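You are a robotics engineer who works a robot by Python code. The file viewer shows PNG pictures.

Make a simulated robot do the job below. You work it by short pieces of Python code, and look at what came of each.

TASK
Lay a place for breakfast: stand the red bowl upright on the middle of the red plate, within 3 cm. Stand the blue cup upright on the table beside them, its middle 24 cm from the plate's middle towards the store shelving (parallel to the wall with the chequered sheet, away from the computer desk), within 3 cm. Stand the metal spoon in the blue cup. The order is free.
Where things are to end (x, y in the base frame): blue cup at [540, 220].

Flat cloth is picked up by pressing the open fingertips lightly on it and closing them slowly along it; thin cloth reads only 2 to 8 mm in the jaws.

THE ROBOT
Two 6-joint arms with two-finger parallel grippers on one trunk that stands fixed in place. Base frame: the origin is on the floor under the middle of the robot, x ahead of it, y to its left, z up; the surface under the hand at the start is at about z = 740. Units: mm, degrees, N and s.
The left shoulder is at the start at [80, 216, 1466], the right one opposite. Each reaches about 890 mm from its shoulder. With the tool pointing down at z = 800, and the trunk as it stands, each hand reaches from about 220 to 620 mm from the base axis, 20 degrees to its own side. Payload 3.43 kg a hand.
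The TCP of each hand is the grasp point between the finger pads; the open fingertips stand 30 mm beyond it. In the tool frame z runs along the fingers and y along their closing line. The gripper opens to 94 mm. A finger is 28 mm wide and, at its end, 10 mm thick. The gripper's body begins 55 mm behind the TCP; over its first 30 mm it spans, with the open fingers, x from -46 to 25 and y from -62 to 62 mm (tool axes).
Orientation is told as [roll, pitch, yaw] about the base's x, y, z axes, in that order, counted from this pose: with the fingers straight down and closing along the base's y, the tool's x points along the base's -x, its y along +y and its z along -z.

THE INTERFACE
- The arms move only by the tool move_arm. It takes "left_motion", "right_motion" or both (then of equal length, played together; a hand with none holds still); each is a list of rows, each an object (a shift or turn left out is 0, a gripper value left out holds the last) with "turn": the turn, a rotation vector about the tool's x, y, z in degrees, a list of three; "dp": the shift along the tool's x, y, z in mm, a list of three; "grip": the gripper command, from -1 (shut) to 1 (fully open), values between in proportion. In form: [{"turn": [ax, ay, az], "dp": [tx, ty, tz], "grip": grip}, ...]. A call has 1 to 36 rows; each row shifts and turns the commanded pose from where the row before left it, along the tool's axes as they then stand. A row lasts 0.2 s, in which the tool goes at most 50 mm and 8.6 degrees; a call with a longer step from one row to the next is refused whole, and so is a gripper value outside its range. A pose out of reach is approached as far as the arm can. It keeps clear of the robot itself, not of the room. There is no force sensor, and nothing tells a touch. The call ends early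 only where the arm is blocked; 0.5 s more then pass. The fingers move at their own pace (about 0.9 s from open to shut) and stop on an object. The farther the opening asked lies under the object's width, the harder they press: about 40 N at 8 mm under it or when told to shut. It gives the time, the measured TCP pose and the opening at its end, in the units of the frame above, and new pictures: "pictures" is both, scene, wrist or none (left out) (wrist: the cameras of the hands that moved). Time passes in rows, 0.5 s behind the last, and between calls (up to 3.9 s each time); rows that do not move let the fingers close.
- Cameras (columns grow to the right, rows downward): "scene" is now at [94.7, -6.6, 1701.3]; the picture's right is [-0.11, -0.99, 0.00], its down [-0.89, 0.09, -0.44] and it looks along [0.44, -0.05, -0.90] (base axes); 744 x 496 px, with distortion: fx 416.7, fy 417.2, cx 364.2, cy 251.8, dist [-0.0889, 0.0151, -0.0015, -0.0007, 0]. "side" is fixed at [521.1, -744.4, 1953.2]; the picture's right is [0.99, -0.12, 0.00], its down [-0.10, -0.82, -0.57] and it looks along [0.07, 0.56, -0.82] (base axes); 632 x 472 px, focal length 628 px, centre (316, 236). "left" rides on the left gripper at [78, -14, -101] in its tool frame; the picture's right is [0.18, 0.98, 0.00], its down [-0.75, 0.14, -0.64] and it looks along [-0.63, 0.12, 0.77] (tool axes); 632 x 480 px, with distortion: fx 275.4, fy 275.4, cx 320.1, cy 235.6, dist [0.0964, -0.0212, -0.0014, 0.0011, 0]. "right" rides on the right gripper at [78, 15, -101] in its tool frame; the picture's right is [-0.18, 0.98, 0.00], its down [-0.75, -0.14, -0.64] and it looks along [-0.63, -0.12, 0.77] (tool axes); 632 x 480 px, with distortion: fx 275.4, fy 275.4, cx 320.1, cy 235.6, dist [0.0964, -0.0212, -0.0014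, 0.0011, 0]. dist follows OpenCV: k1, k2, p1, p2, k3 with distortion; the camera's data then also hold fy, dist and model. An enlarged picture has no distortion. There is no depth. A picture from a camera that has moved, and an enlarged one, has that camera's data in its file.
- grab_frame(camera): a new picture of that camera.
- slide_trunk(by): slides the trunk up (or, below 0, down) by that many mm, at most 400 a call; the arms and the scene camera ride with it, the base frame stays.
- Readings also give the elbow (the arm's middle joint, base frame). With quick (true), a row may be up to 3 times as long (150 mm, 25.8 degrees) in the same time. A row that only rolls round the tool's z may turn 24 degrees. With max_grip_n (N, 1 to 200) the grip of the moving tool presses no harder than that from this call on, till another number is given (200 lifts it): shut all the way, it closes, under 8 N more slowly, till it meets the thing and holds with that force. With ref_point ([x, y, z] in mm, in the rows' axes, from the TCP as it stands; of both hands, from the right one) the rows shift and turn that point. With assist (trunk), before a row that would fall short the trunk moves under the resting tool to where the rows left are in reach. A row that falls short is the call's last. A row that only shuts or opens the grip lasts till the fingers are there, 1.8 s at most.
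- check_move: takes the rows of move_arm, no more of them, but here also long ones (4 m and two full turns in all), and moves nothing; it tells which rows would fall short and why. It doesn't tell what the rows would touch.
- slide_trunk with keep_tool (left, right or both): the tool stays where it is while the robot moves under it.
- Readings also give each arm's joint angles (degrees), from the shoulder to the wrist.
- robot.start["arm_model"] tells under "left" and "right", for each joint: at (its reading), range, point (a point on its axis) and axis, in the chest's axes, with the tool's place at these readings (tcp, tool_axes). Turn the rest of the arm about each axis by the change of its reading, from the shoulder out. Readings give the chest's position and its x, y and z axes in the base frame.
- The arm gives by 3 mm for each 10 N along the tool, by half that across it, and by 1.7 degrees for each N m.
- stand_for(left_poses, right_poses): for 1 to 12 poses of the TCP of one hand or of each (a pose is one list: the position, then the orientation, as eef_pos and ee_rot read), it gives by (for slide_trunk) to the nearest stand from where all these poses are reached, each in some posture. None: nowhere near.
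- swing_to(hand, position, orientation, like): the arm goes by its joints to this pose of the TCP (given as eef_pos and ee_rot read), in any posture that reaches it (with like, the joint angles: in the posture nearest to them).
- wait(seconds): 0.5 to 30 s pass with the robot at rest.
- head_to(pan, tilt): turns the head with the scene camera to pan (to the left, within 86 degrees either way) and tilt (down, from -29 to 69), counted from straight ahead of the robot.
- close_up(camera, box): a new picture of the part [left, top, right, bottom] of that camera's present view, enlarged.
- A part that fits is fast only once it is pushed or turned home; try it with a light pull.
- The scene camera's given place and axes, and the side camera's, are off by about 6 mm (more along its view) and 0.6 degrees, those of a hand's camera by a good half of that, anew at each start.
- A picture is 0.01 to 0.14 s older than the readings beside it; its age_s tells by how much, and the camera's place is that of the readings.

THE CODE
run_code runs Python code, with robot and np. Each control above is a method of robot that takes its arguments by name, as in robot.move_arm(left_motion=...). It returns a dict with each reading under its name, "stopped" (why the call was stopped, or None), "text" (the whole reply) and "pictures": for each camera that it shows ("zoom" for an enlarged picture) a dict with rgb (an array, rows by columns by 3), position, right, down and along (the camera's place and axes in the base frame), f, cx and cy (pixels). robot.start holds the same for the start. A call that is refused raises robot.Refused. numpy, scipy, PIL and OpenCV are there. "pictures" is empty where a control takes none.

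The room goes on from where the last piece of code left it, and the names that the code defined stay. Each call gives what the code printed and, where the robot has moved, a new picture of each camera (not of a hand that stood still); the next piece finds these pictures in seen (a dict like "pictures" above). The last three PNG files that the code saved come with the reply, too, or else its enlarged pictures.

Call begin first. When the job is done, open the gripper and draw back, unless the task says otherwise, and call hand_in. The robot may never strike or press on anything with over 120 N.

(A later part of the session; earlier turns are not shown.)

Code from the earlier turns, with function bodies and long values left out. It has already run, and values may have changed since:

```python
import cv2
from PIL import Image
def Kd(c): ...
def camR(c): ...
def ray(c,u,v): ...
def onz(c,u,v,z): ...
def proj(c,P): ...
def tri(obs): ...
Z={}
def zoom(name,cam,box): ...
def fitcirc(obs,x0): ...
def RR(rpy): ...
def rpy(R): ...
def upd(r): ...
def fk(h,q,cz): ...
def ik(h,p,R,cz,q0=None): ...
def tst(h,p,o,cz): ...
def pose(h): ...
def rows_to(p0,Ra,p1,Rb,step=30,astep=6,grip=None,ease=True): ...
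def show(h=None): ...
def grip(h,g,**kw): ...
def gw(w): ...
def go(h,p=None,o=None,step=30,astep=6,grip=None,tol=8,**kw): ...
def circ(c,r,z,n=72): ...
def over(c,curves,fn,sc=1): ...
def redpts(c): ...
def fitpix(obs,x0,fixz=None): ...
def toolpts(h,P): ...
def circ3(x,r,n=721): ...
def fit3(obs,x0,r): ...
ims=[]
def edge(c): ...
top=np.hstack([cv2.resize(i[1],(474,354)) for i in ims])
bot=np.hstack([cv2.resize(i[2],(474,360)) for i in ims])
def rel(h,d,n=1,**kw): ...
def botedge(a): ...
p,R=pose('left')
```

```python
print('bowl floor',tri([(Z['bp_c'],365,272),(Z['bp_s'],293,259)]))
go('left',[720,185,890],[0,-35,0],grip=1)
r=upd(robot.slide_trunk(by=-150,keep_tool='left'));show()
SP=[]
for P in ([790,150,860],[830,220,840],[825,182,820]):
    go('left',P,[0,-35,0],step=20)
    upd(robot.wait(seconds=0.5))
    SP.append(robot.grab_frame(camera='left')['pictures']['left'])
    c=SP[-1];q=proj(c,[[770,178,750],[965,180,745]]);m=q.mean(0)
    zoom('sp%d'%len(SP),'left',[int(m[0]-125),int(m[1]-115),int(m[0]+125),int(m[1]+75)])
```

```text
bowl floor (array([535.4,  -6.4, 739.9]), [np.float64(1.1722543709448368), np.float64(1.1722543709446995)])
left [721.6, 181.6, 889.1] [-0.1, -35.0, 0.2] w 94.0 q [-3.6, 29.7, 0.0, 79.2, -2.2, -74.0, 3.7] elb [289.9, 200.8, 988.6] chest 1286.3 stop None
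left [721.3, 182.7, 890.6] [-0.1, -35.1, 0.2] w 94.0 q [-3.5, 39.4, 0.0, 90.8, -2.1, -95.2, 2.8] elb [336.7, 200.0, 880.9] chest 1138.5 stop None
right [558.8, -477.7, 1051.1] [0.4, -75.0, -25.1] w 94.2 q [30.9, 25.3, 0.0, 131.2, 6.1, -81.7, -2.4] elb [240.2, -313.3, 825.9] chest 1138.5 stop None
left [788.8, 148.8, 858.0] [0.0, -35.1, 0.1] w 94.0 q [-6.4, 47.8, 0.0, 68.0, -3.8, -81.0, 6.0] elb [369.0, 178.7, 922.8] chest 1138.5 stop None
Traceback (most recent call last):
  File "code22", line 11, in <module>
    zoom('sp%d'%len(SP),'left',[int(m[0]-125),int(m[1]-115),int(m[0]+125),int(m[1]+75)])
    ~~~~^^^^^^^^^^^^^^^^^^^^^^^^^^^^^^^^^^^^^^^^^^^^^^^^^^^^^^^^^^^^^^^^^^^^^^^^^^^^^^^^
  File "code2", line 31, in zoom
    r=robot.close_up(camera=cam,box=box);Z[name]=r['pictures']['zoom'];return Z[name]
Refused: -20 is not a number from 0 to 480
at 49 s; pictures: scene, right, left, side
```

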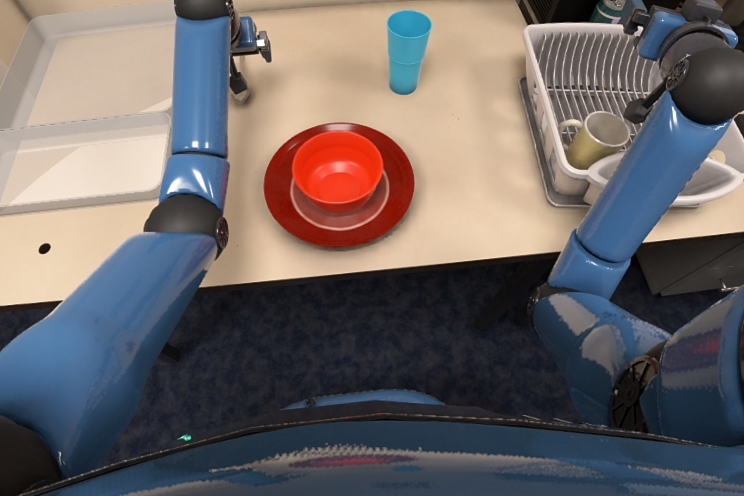

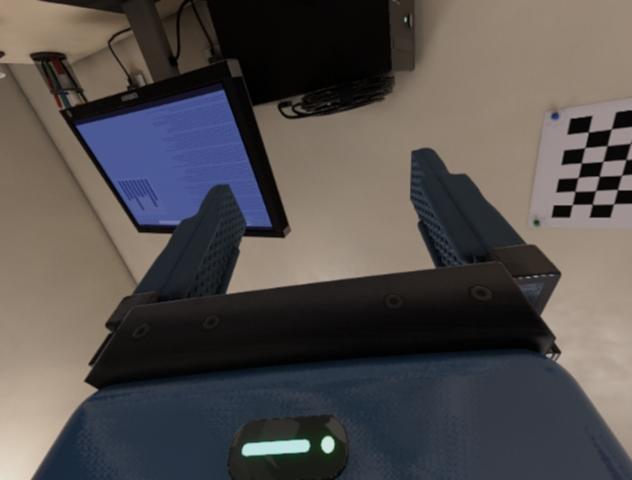

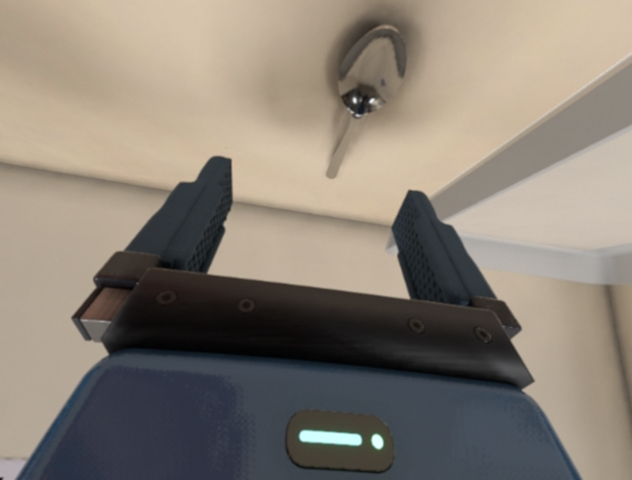

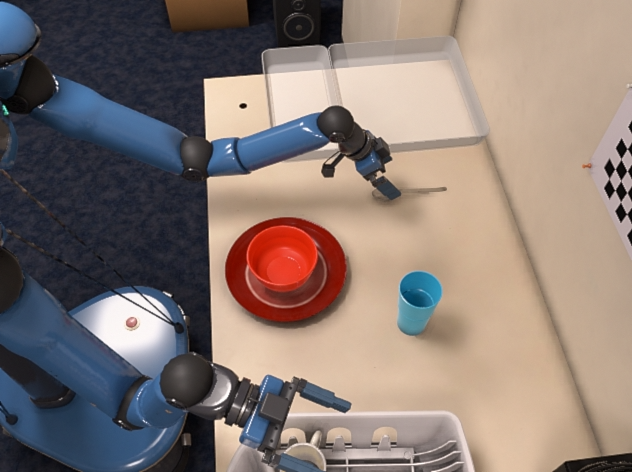

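```python
def spz(name):
    c=robot.grab_frame(camera='left')['pictures']['left'];q=proj(c,[[770,178,750],[965,180,745]]);m=q.mean(0)
    l=int(np.clip(m[0]-135,0,632-270));t=int(np.clip(m[1]-102,0,480-205))
    return zoom(name,'left',[l,t,l+270,t+205])
spz('sp1')
for i,P in enumerate(([790,225,850],[800,180,815])):
    go('left',P,[0,-35,0],step=20)
    upd(robot.wait(seconds=0.5));spz('sp%d'%(i+2))
for i in (1,2,3): Image.fromarray(cv2.resize(Z['sp%d'%i]['rgb'],None,fx=2,fy=2,interpolation=cv2.INTER_CUBIC)).save('sp%d.png'%i)
```

```text
left [792.0, 226.3, 852.4] [-0.1, -35.1, 0.2] w 94.0 q [1.0, 47.0, 0.0, 68.4, 0.6, -80.3, -0.8] elb [368.9, 219.3, 921.4] chest 1138.5 stop None
left [798.9, 180.5, 812.5] [0.3, -35.0, -0.4] w 94.0 q [-3.3, 46.8, 0.0, 61.7, -2.1, -73.6, 3.0] elb [366.2, 197.5, 914.5] chest 1138.5 stop None
at 53 s; pictures: scene, left, side, sp1.png, sp2.png, sp3.png
```

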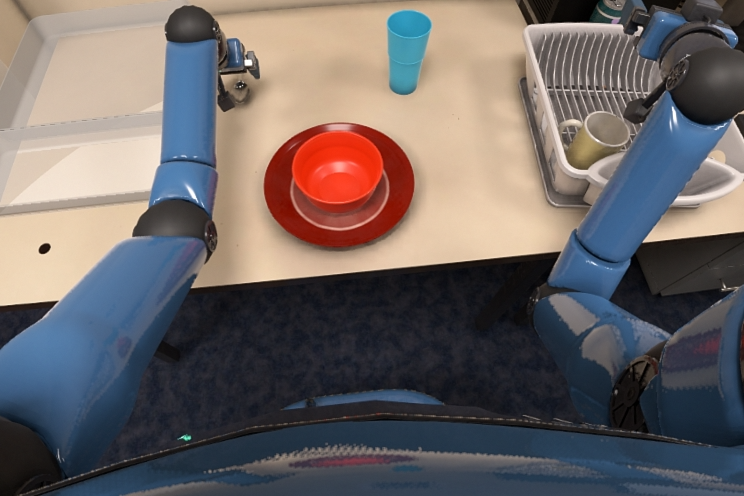

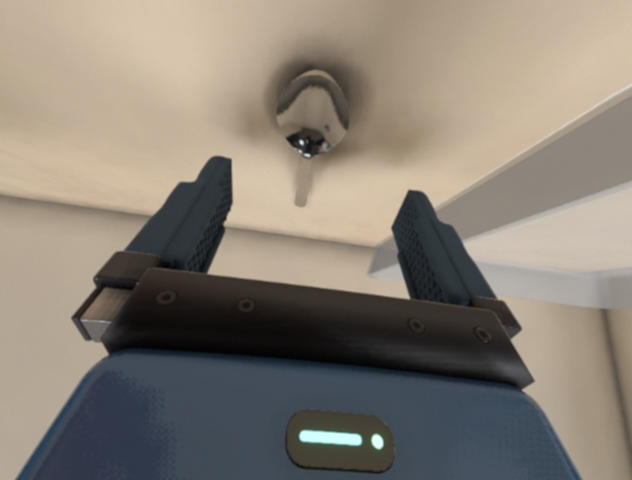

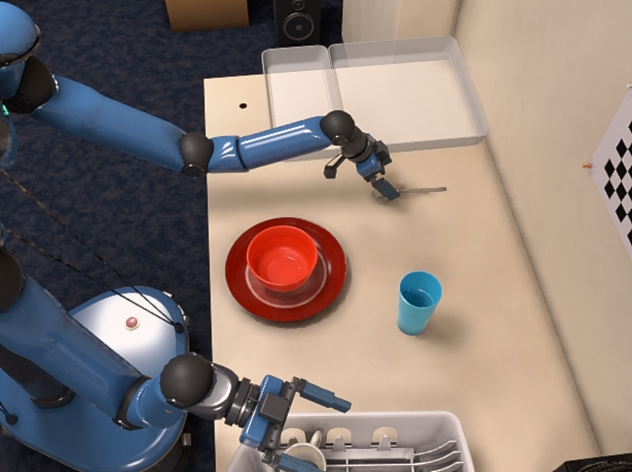

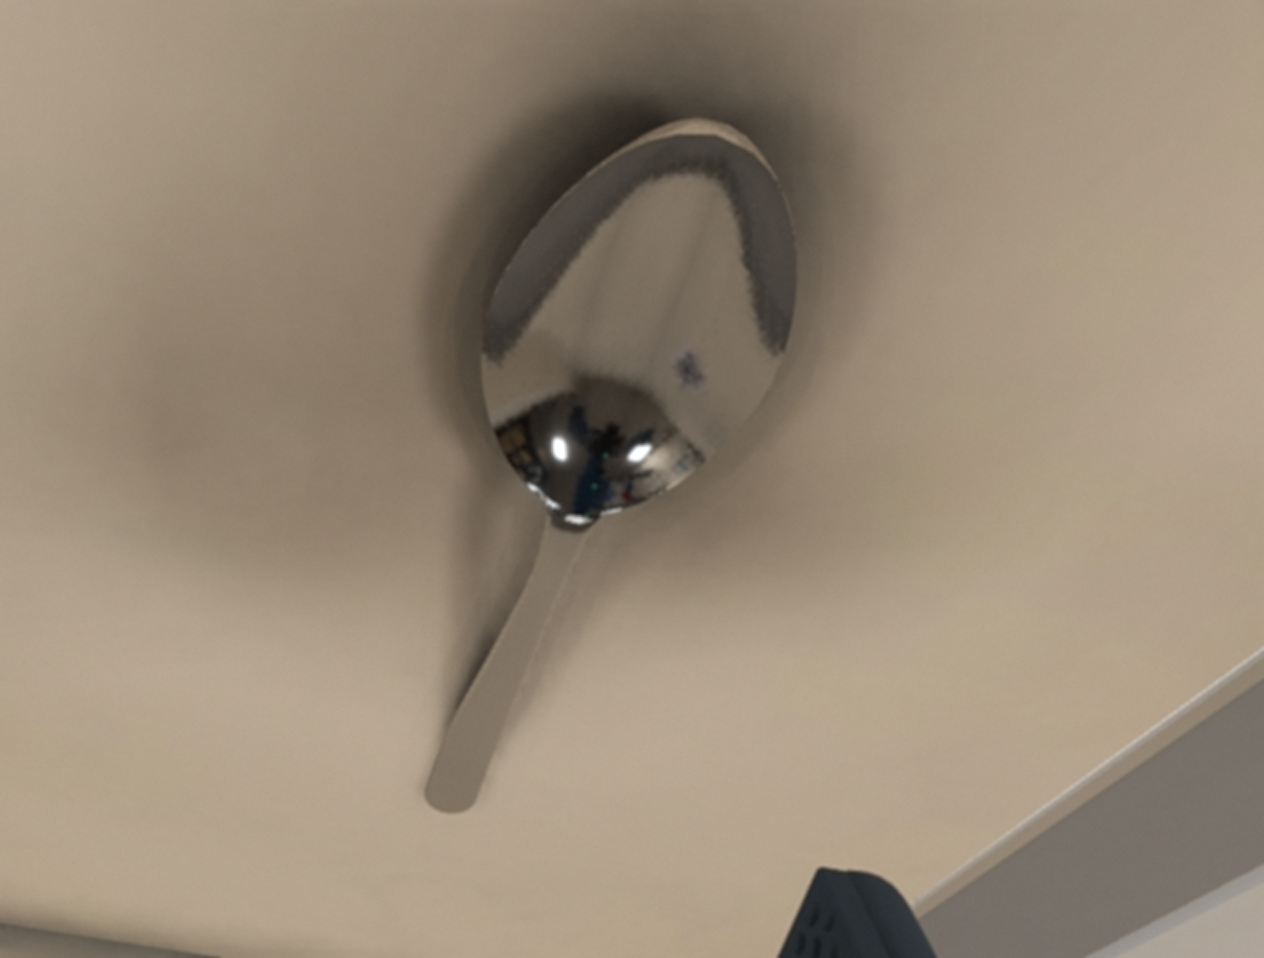

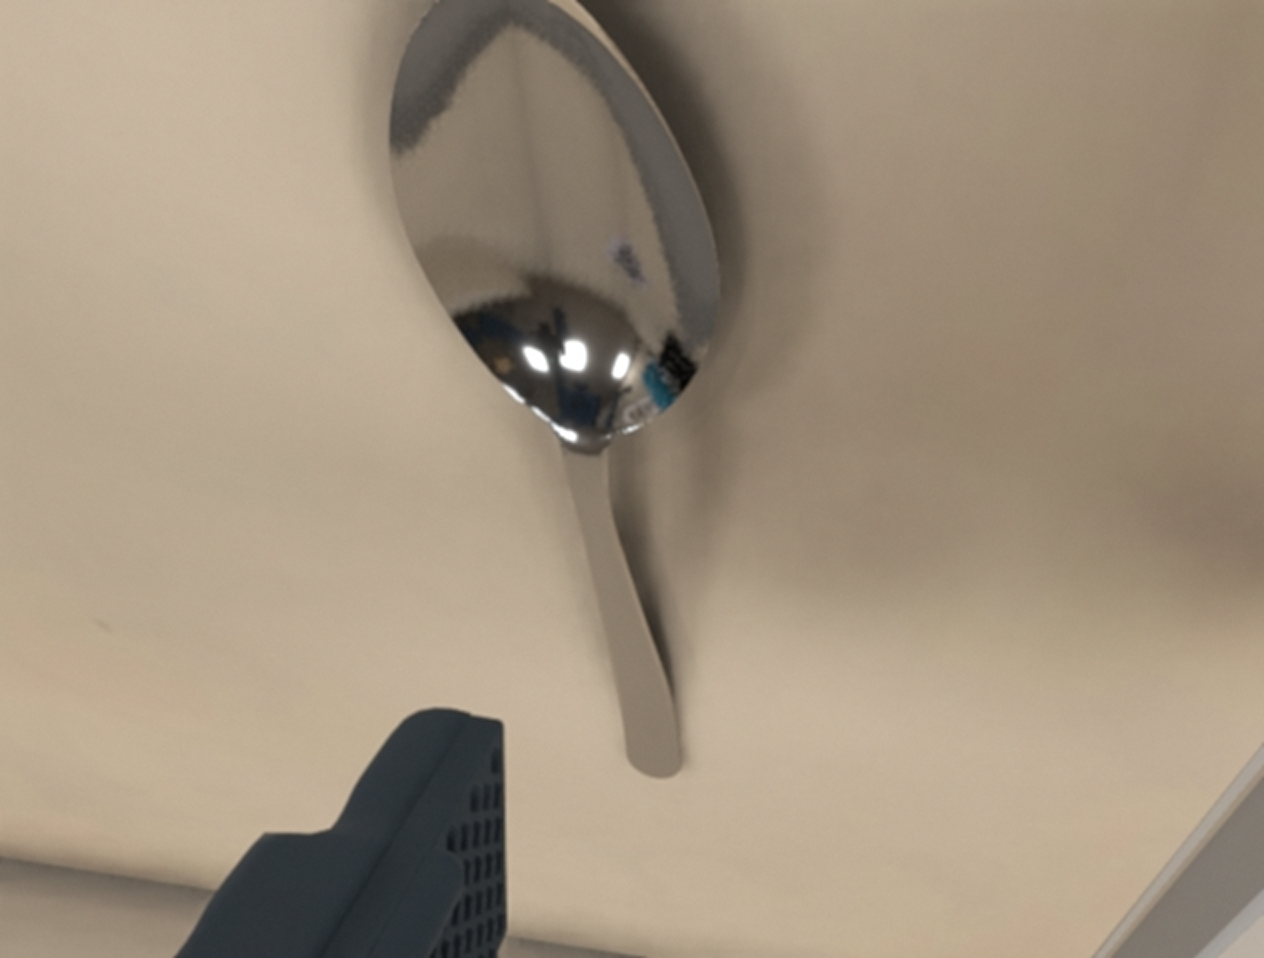

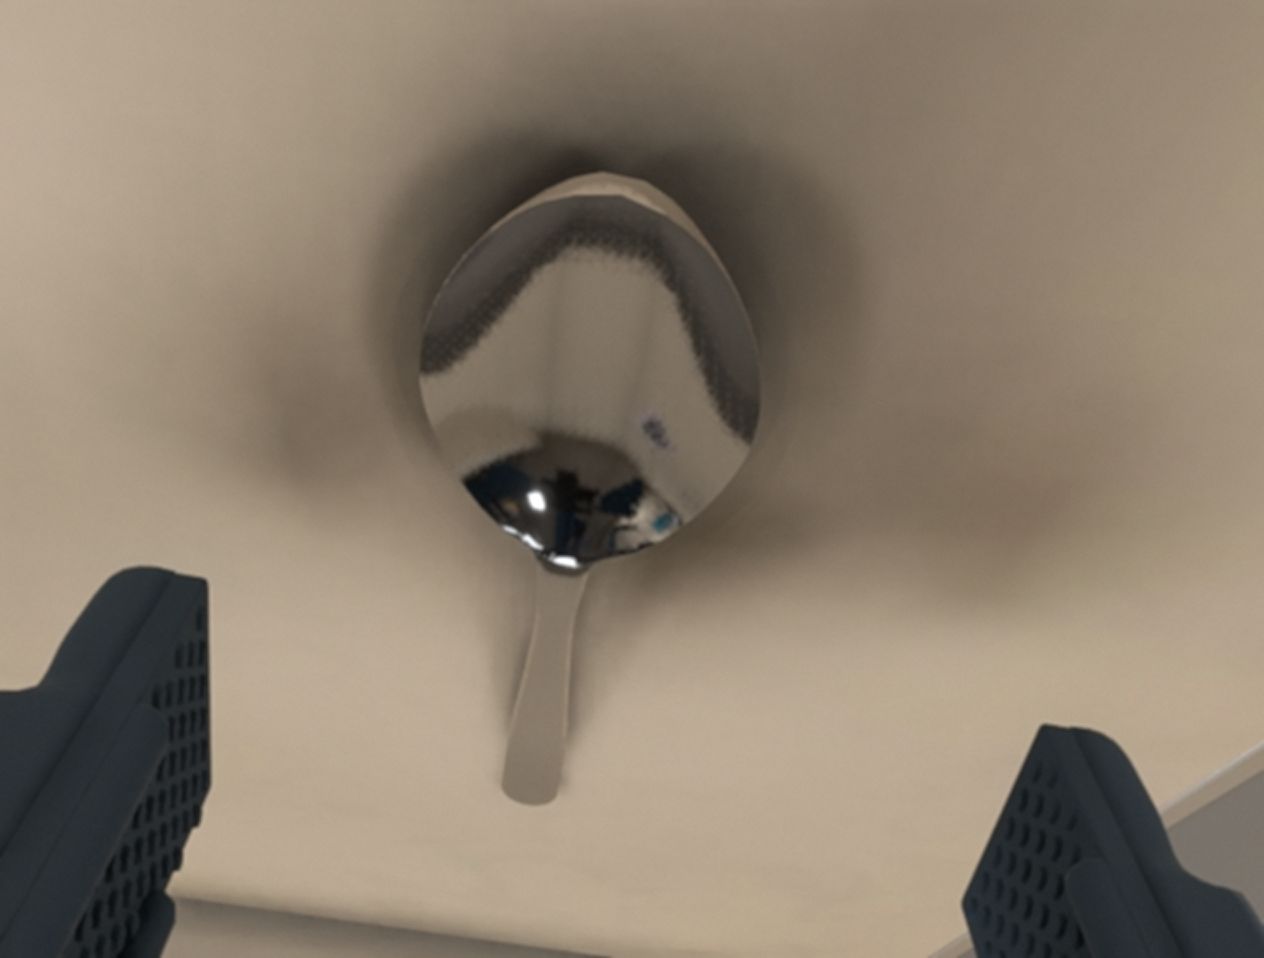

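```python
def t2(l): return tri([(Z[n],u/2,v/2) for n,u,v in l])
print('end',t2([('sp1',450,812),('sp2',660,777),('sp3',530,804)]))
print('neck',t2([('sp1',574,528),('sp2',585,452),('sp3',564,573)]))
print('tip',t2([('sp1',697,134),('sp3',600,195)]))
# handle centre line: intersect view planes
def plane_pts(c,pts): return [ray(c,u/2,v/2) for u,v in pts]
c1=[(574,528),(553,575),(535,620),(508,668),(479,720),(460,765),(450,812)]
c2=[(585,452),(590,500),(601,550),(615,600),(634,660),(650,715),(660,777)]
from scipy.interpolate import interp1d
f2=np.array([np.interp(np.linspace(0,6,300),range(7),[p[k] for p in c2]) for k in (0,1)]).T
for u,v in c1:
    best=min((tri([(Z['sp1'],u/2,v/2),(Z['sp2'],a/2,b_/2)]) for a,b_ in f2[::3]),key=lambda t:t[1][0])
    print(best[0])
# left finger tips as seen
p,R=pose('left')
for s,(u,v) in ((-1,(207,580)),(1,(1045,726))):
    c=Z['sp3'];o=R.T@(c['position']-p);d=R.T@ray(c,u/2,v/2);print('tip corner in tool', o+d*(30-o[2])/d[2])
for s,(u,v) in ((-1,(211,783)),(1,(964,905))):
    c=Z['sp3'];o=R.T@(c['position']-p);d=R.T@ray(c,u/2,v/2);print('tip corner in tool', o+d*(30-o[2])/d[2])
```

```text
end (array([965.3, 176.1, 742.2]), [np.float64(1.1488176200986502), np.float64(0.9689440393739455), np.float64(0.6216047307586297)])
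neck (array([839.3, 172.4, 756.2]), [np.float64(1.1857736191007466), np.float64(0.722635172948385), np.float64(0.649902830468971)])
tip (array([779.1, 168.9, 752. ]), [np.float64(0.6008561531344515), np.float64(0.60085615313453)])
[839.7 172.9 757.3]
[852.  172.9 756.9]
[866.4 173.5 755.6]
[889.8 173.8 750.3]
[921.5 174.3 743.2]
[947.5 175.1 739.9]
[963.9 176.3 742.6]
tip corner in tool [  9.6 -47.4  30. ]
tip corner in tool [ 9.2 46.8 30. ]
tip corner in tool [-16.3 -47.3  30. ]
tip corner in tool [-17.4  46.7  30. ]
at 53 s; pictures: none, as the robot has not moved
```

```python
Os=[0,-35,1.7]
go('left',[846,172.8,800],Os,step=15,grip=gw(40))
upd(robot.wait(seconds=0.5));show('left')
zoom('g1','left',[200,70,440,250]);zoom('g2','side',[350,140,470,230])
```

```text
left [845.2, 172.3, 801.1] [0.4, -34.6, 1.2] w 40.2 q [-4.1, 59.4, 0.0, 34.7, -3.9, -59.7, 6.4] elb [408.7, 192.8, 984.6] chest 1138.5 stop None
left [845.3, 172.2, 801.3] [0.4, -34.6, 1.2] w 40.2 q [-4.1, 59.4, 0.0, 34.8, -3.9, -59.7, 6.4] elb [408.7, 192.8, 984.6] chest 1138.5 stop None
at 56 s; pictures: scene, left, side, 111_zoom.png, 112_zoom.png
```

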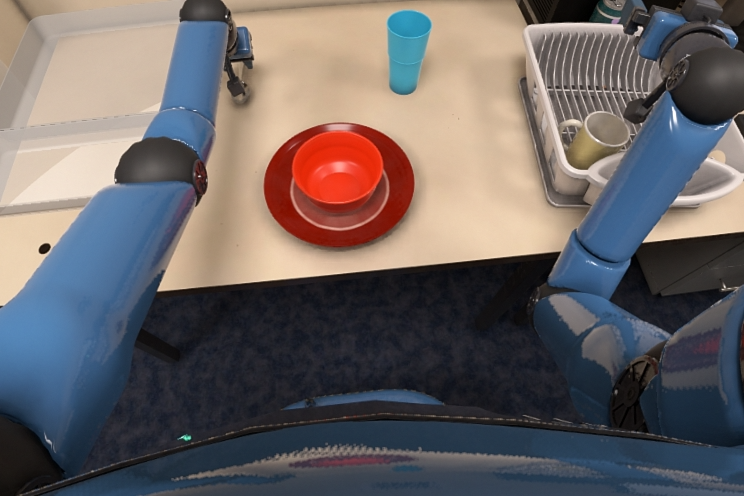

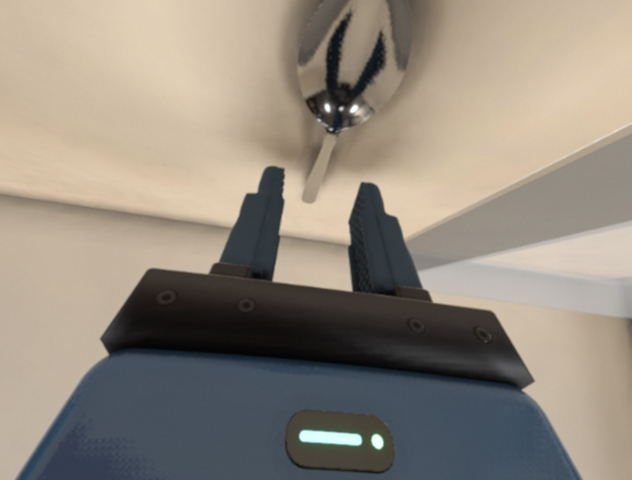

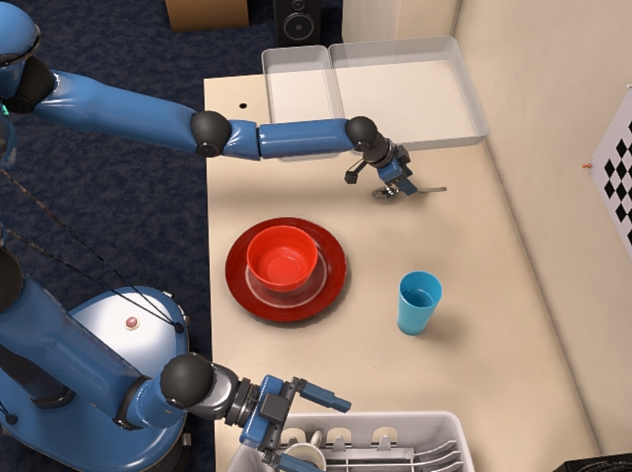

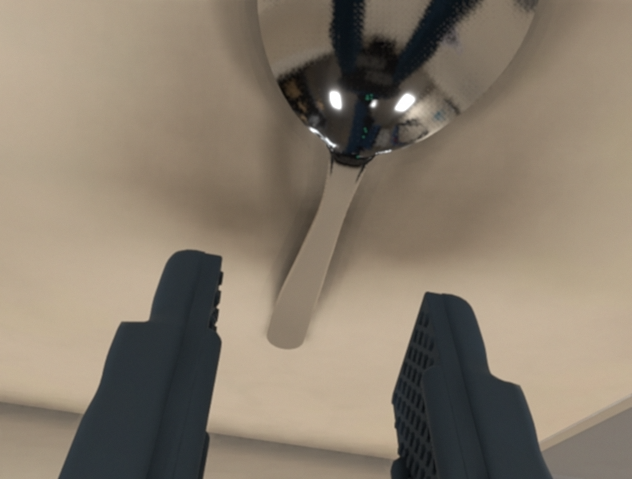

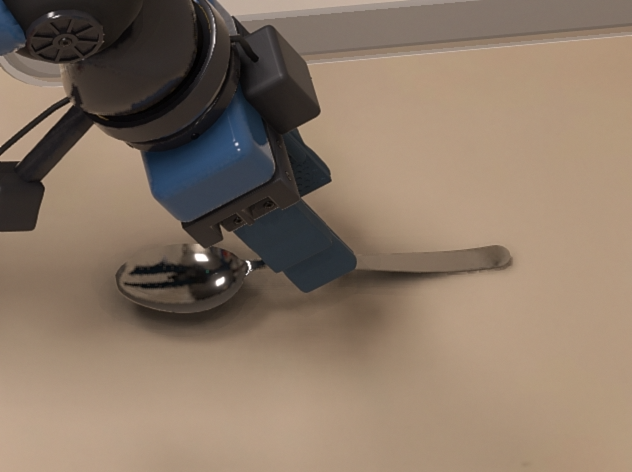

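```python
print('neck',tri([(Z['sp1'],287,264),(Z['sp2'],292.5,226),(Z['sp3'],282,286.5),(Z['g1'],349,166)]))
print('end',tri([(Z['sp1'],225,406),(Z['sp2'],330,388.5),(Z['sp3'],265,402),(Z['g1'],285,348)]))
go('left',[847,173,775.5],Os,step=7)
upd(robot.wait(seconds=0.5));show('left')
zoom('g1','left',[200,100,440,280]);zoom('g2','side',[350,150,470,240])
```

```text
neck (array([839.3, 172.4, 756.1]), [np.float64(1.2524196138713855), np.float64(0.670748933618418), np.float64(0.5878164449224683), np.float64(0.1910814628988816)])
end (array([965.8, 176.1, 741.8]), [np.float64(1.2640886622888419), np.float64(0.8574028660590888), np.float64(0.6042249131913746), np.float64(0.36063169149837293)])
left [846.6, 173.4, 775.5] [-0.3, -35.0, 2.0] w 40.2 q [-4.0, 61.2, 0.0, 26.2, -4.0, -52.5, 7.5] elb [414.6, 194.8, 995.7] chest 1138.5 stop None
left [846.5, 173.4, 775.5] [-0.3, -35.0, 2.0] w 40.2 q [-4.0, 61.2, 0.0, 26.2, -4.0, -52.5, 7.5] elb [414.6, 194.8, 995.7] chest 1138.5 stop None
at 58 s; pictures: scene, left, side, 117_zoom.png, 118_zoom.png
```

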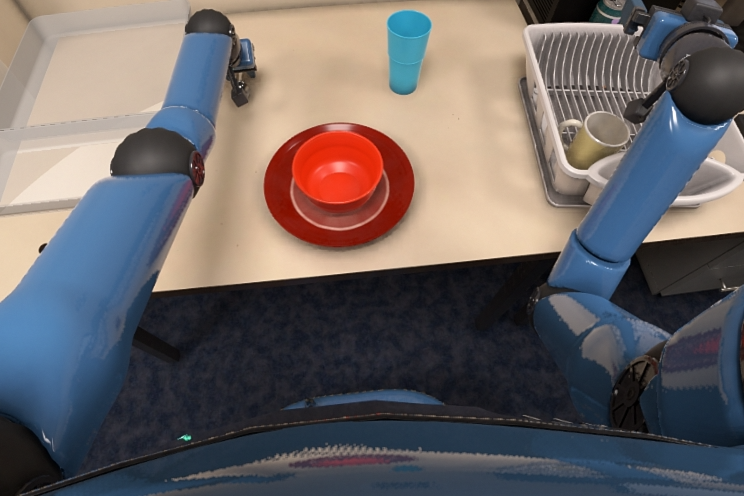

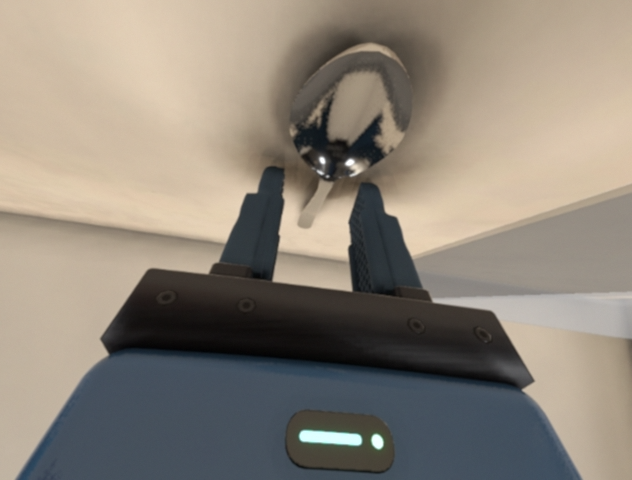

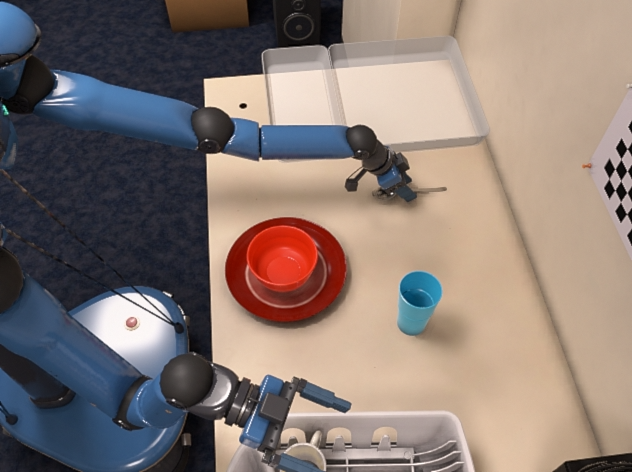

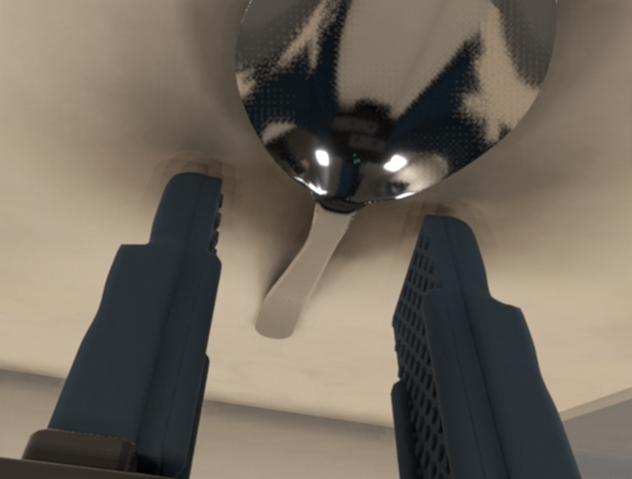

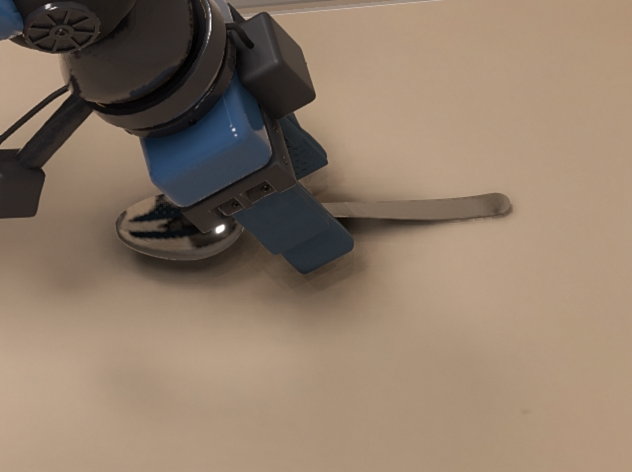

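```python
rel('left',[0,0,-2])
r=upd(robot.move_arm(left_motion=[{'grip':gw(w)} for w in (32,24,18,13,9,5,2,0,0,0,0)],max_grip_n=30));show('left')
Ga=pose('left')
zoom('g0','left',[200,100,440,280])
go('left',pose('left')[0]+[-5,0,35],step=8)
zoom('g1','left',[200,100,440,280]);zoom('g2','side',[350,140,470,230])
```

```text
left [848.2, 173.1, 773.5] [-0.3, -35.0, 2.0] w 40.2 q [-4.0, 62.2, 0.0, 23.6, -4.1, -51.0, 7.6] elb [416.6, 193.5, 999.5] chest 1138.5 stop None
left [847.6, 172.3, 773.8] [-0.4, -35.5, 2.1] w 5.7 q [-4.1, 61.2, 0.0, 25.7, -4.1, -51.7, 7.6] elb [415.6, 192.1, 995.8] chest 1138.5 stop None
left [843.0, 173.6, 810.3] [-0.3, -35.4, 2.2] w 5.7 q [-4.1, 57.6, 0.0, 39.6, -3.6, -61.9, 6.8] elb [404.5, 192.3, 973.8] chest 1138.5 stop None
at 64 s; pictures: scene, left, side, 122_zoom.png, 125_zoom.png, 126_zoom.png
```

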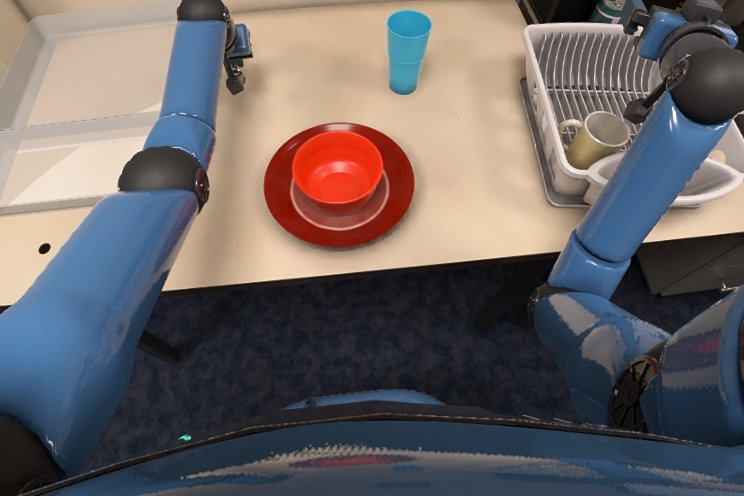

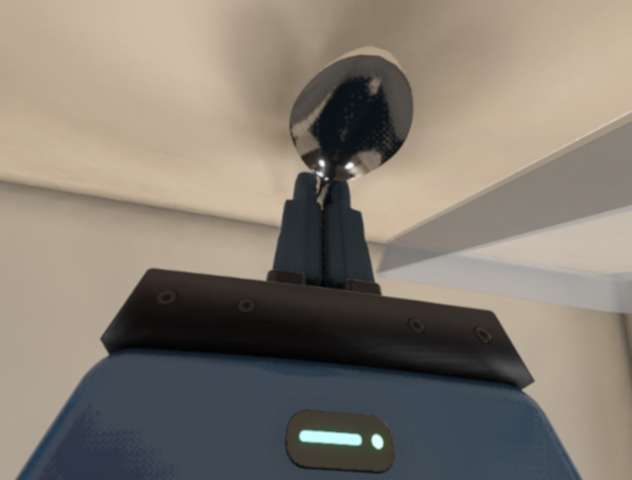

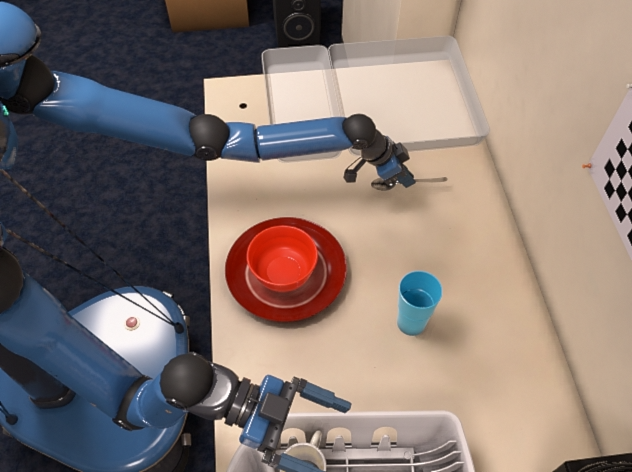

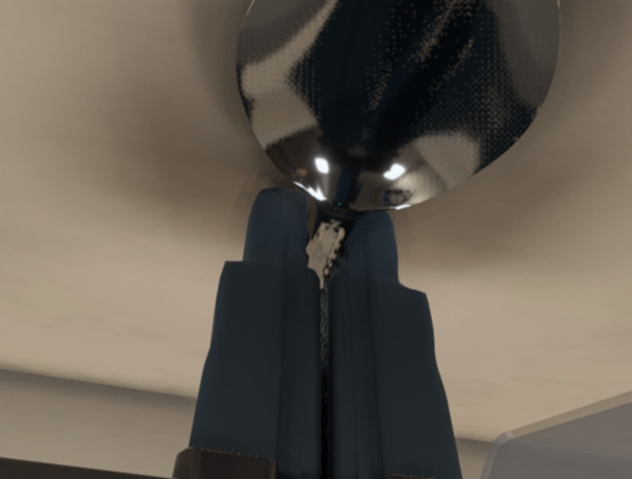

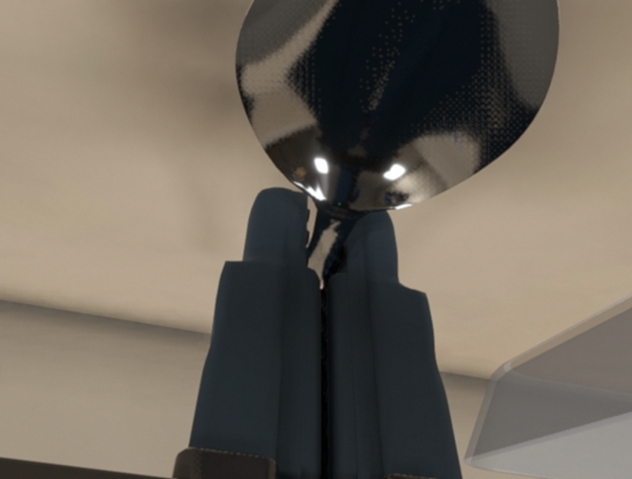

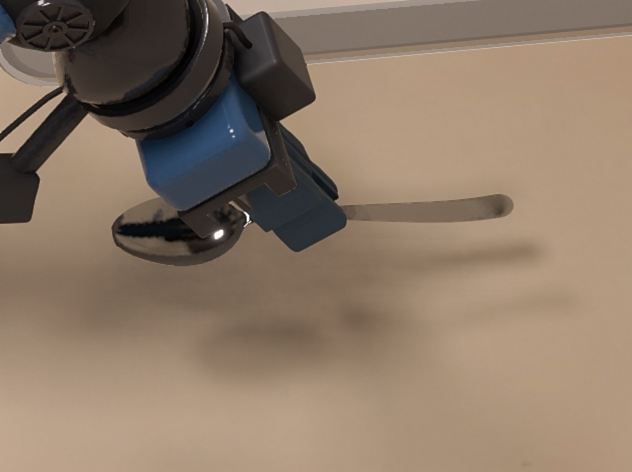

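```python
corr=np.array([-3.0,0,-2.1])
spoon_w=np.array([[779.1,168.9,752],[839.3,172.4,756.1],[866.4,173.5,755.6],[889.8,173.8,750.3],[921.5,174.3,743.2],[947.5,175.1,740.5],[965.6,176.1,742]])+corr
spoon_L=(spoon_w-Ga[0])@Ga[1];print(spoon_L)
go('left',[780,190,900],Os,step=25)
go('left',[640,520,930],[0,-35,25],step=35)
r=upd(robot.slide_trunk(by=160));show()
go('right',[620,-260,1050],[0,-55,0],step=40)
go('right',[690,-178,945],[0,-55,4],step=30)
upd(robot.wait(seconds=0.5))
```

```text
[[ 72.2  -0.9 -22.1]
 [ 20.7   0.6   9.6]
 [ -1.1   0.8  25.7]
 [-17.1   0.4  43.6]
 [-38.8  -0.1  67.8]
 [-58.4  -0.2  85.1]
 [-74.    0.2  94.4]]
left [778.2, 189.1, 897.6] [-0.3, -34.7, 1.6] w 5.7 q [-2.9, 48.5, 0.0, 74.4, -2.3, -88.1, 3.7] elb [377.5, 203.1, 924.4] chest 1138.5 stop None
left [640.9, 520.9, 934.0] [-0.1, -35.1, 25.4] w 5.7 q [29.2, 42.9, 0.0, 93.2, 2.3, -101.1, -2.7] elb [317.1, 347.2, 896.3] chest 1138.5 stop None
left [642.7, 518.6, 1091.6] [-0.1, -35.1, 25.3] w 5.7 q [29.2, 43.1, 0.0, 93.3, 2.4, -101.4, -2.7] elb [320.5, 350.9, 1055.2] chest 1293.9 stop None
right [559.9, -477.9, 1207.6] [0.3, -75.0, -24.9] w 94.2 q [30.9, 25.7, 0.0, 131.2, 6.1, -82.0, -2.4] elb [243.9, -316.5, 983.2] chest 1293.9 stop None
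right [620.3, -259.1, 1050.3] [-0.4, -54.8, -0.2] w 94.2 q [6.6, 16.0, 0.0, 122.2, 4.8, -83.4, -4.2] elb [216.1, -231.9, 955.5] chest 1293.9 stop None
right [690.2, -177.6, 947.0] [0.2, -55.0, 3.9] w 94.2 q [-3.3, 17.2, 0.0, 98.8, 0.7, -60.9, -0.6] elb [222.5, -207.1, 961.7] chest 1293.9 stop None
at 77 s; pictures: scene, right, left, side
```

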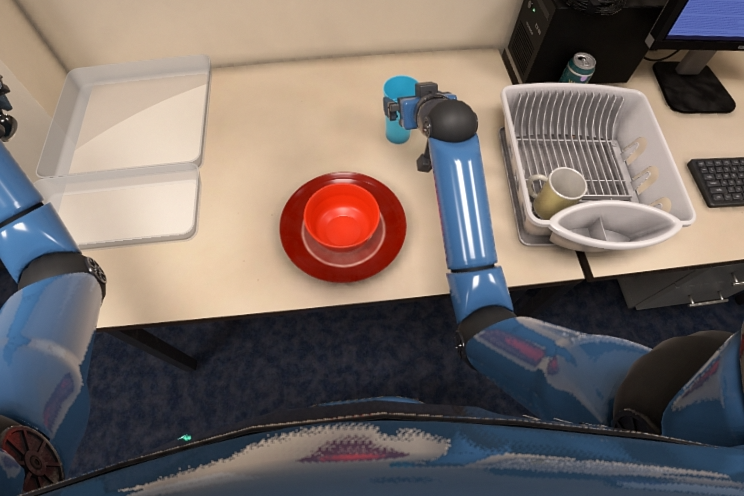

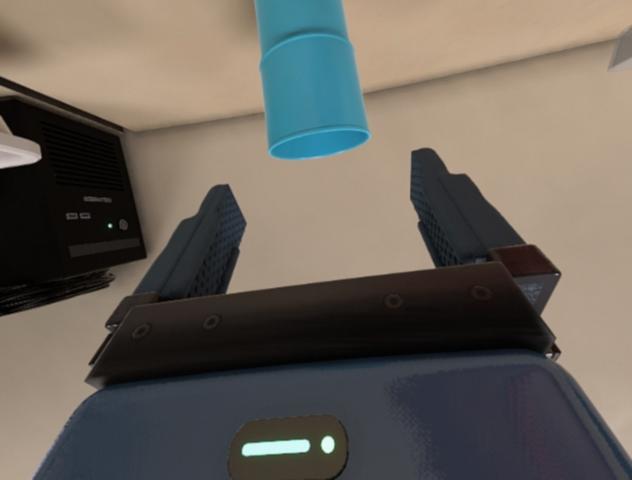

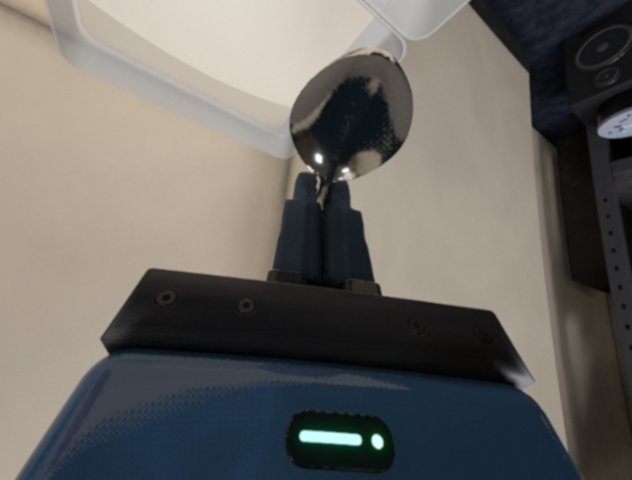

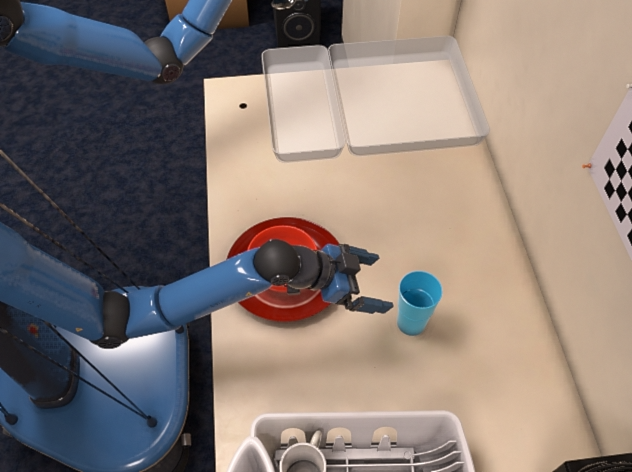

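```python
def cupz(name,cc=(798,-168,870)):
    c=robot.grab_frame(camera='right')['pictures']['right'];m=proj(c,[cc])[0]
    l=int(np.clip(m[0]-120,0,632-240));t=int(np.clip(m[1]-91,0,480-182))
    return zoom(name,'right',[l,t,l+240,t+182])
zoom('fr','right',[190,110,470,322])
cupz('cu1')
go('right',[730,-200,985],[0,-30,4],step=25);upd(robot.wait(seconds=0.5));cupz('cu2')
go('right',[730,-140,960],[0,-35,4],step=25);upd(robot.wait(seconds=0.5));cupz('cu3')
Image.fromarray(np.vstack([np.hstack([Z['cu1']['rgb'],Z['cu2']['rgb']]),np.hstack([Z['cu3']['rgb'],cv2.resize(Z['fr']['rgb'],Z['cu3']['rgb'].shape[1::-1])])])).save('a.png');print(Z['cu1']['rgb'].shape,Z['fr']['rgb'].shape)
Rfr=(np.array([690.2,-177.6,947.0]),RR([0.2,-55.0,3.9]))
```

```text
right [732.1, -201.5, 984.2] [0.0, -30.2, 4.1] w 94.2 q [-0.7, 38.6, 0.0, 81.6, 1.6, -90.0, -2.9] elb [333.8, -210.0, 1034.3] chest 1293.9 stop None
right [728.4, -139.6, 961.1] [-0.2, -34.6, 4.0] w 94.2 q [-7.3, 34.7, 0.0, 82.6, -2.0, -82.5, 3.0] elb [317.6, -187.9, 1017.0] chest 1293.9 stop None
(479, 632, 3) (479, 632, 3)
at 81 s; pictures: scene, right, side, a.png
```

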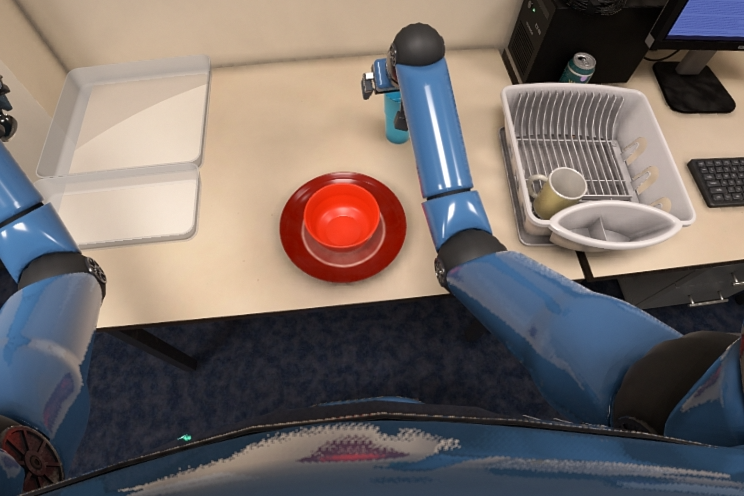

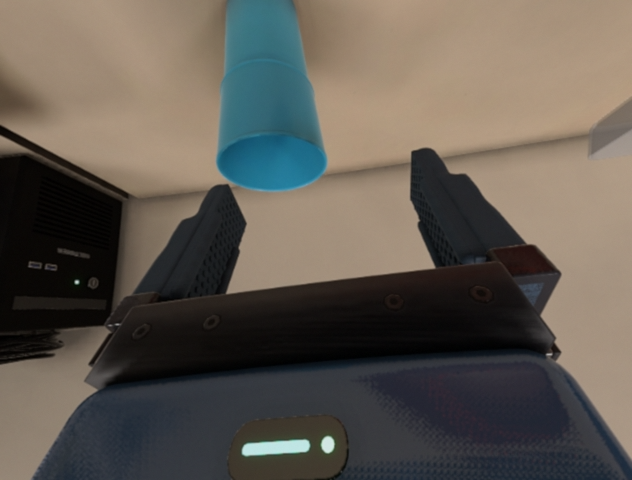

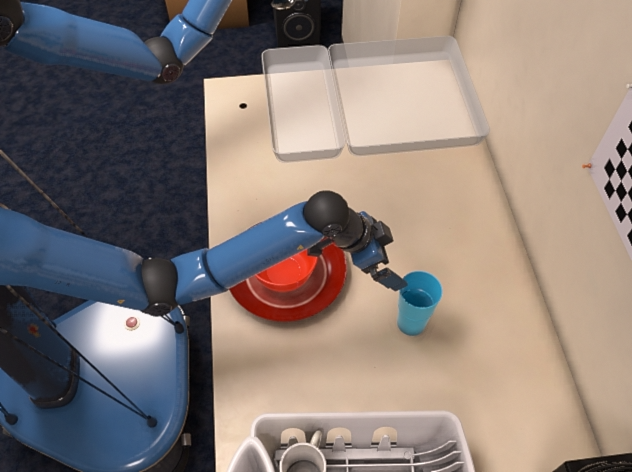

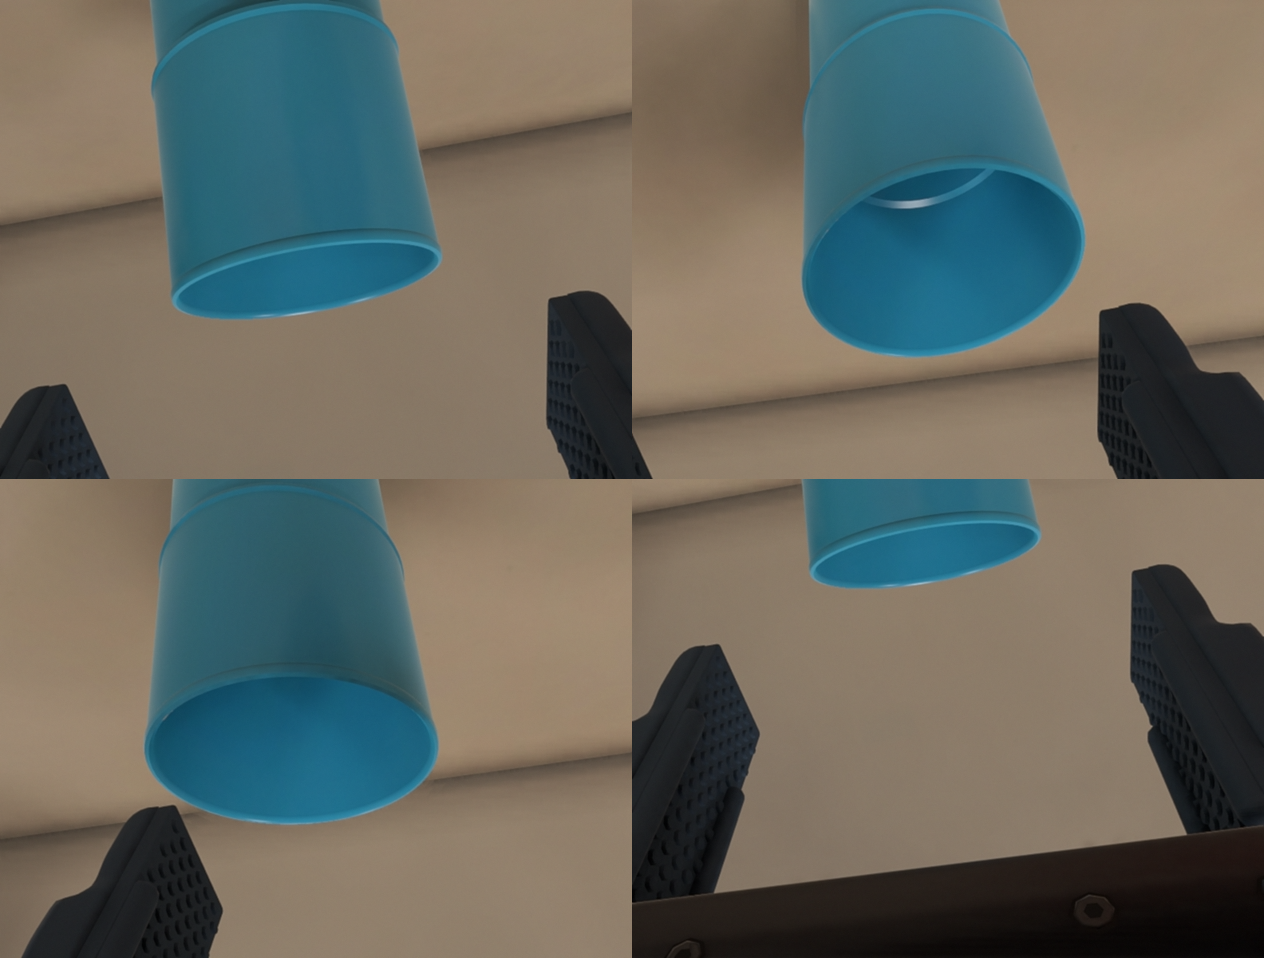

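```python
oc=[(Z['cu1'],[(172,300),(441,256),(240,319),(330,310),(400,289),(300,239),(380,231),(220,262)]),
    (Z['cu2'],[(802-632,280),(1085-632,240),(920-632,356),(975-632,160),(850-632,199),(1040-632,314),(840-632,335),(1050-632,180)]),
    (Z['cu3'],[(145,748-479),(438,745-479),(292,824-479),(292,667-479),(200,808-479),(390,804-479)])]
cu,e=fitpix(oc,[798,-168,880,41]);print(cu,e)
for u,v in ((718-632,644-479),(1132-632,571-479),(759-632,734-479),(1131-632,680-479)):
    c=Z['fr'];o=Rfr[1].T@(c['position']-Rfr[0]);d=Rfr[1].T@ray(c,u,v);print('tip corner in tool', o+d*(30-o[2])/d[2])
print('step',fitpix([(Z['cu1'],[(152,85),(290,1),(398,48),(200,28),(360,13)]),(Z['cu2'],[(804-632,125),(935-632,9),(1031-632,70),(850-632,47)]),(Z['cu3'],[(160,565-479),(280,486-479),(404,568-479)])],[798,-168,820,38]))
```

```text
[ 799.7 -173.6  883.7   42.4] 2.06
tip corner in tool [ 15.6 -47.4  30. ]
tip corner in tool [15.8 46.  30. ]
tip corner in tool [-11.  -47.4  30. ]
tip corner in tool [-12.   46.3  30. ]
step (array([ 799.2, -173.6,  823.2,   37.8]), np.float64(2.38))
at 81 s; pictures: none, as the robot has not moved
```

```python
Oc=[0,-55,4];Rc=RR(Oc);cupc=np.array([801.3,-173,858.])
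Gc=cupc-8*Rc[:,2];hd=np.array([np.cos(np.radians(4)),np.sin(np.radians(4)),0])
go('right',Gc-95*hd+[0,0,50],Oc,step=25)
go('right',Gc-65*hd,Oc,step=15)
upd(robot.wait(seconds=0.5));show('right')
z=zoom('t','right',[170,100,490,340])
over(z,[circ([799.7,-173.6],42.4,883.7),circ([799.7,-173.6],37.8,823.2)],'a.png',2)
```

```text
right [702.4, -179.6, 911.6] [0.7, -55.2, 4.0] w 94.2 q [-2.7, 17.1, 0.0, 92.1, 2.2, -53.9, -2.0] elb [220.9, -209.2, 961.7] chest 1293.9 stop None
right [728.9, -179.1, 862.6] [-0.2, -55.1, 4.2] w 94.2 q [-2.9, 20.7, 0.0, 78.1, 1.2, -43.6, -1.6] elb [243.5, -205.8, 969.2] chest 1293.9 stop None
right [728.8, -179.1, 862.9] [-0.1, -55.2, 4.1] w 94.2 q [-2.9, 20.7, 0.0, 78.1, 1.2, -43.6, -1.6] elb [243.5, -205.8, 969.2] chest 1293.9 stop None
at 85 s; pictures: scene, right, side, a.png
```

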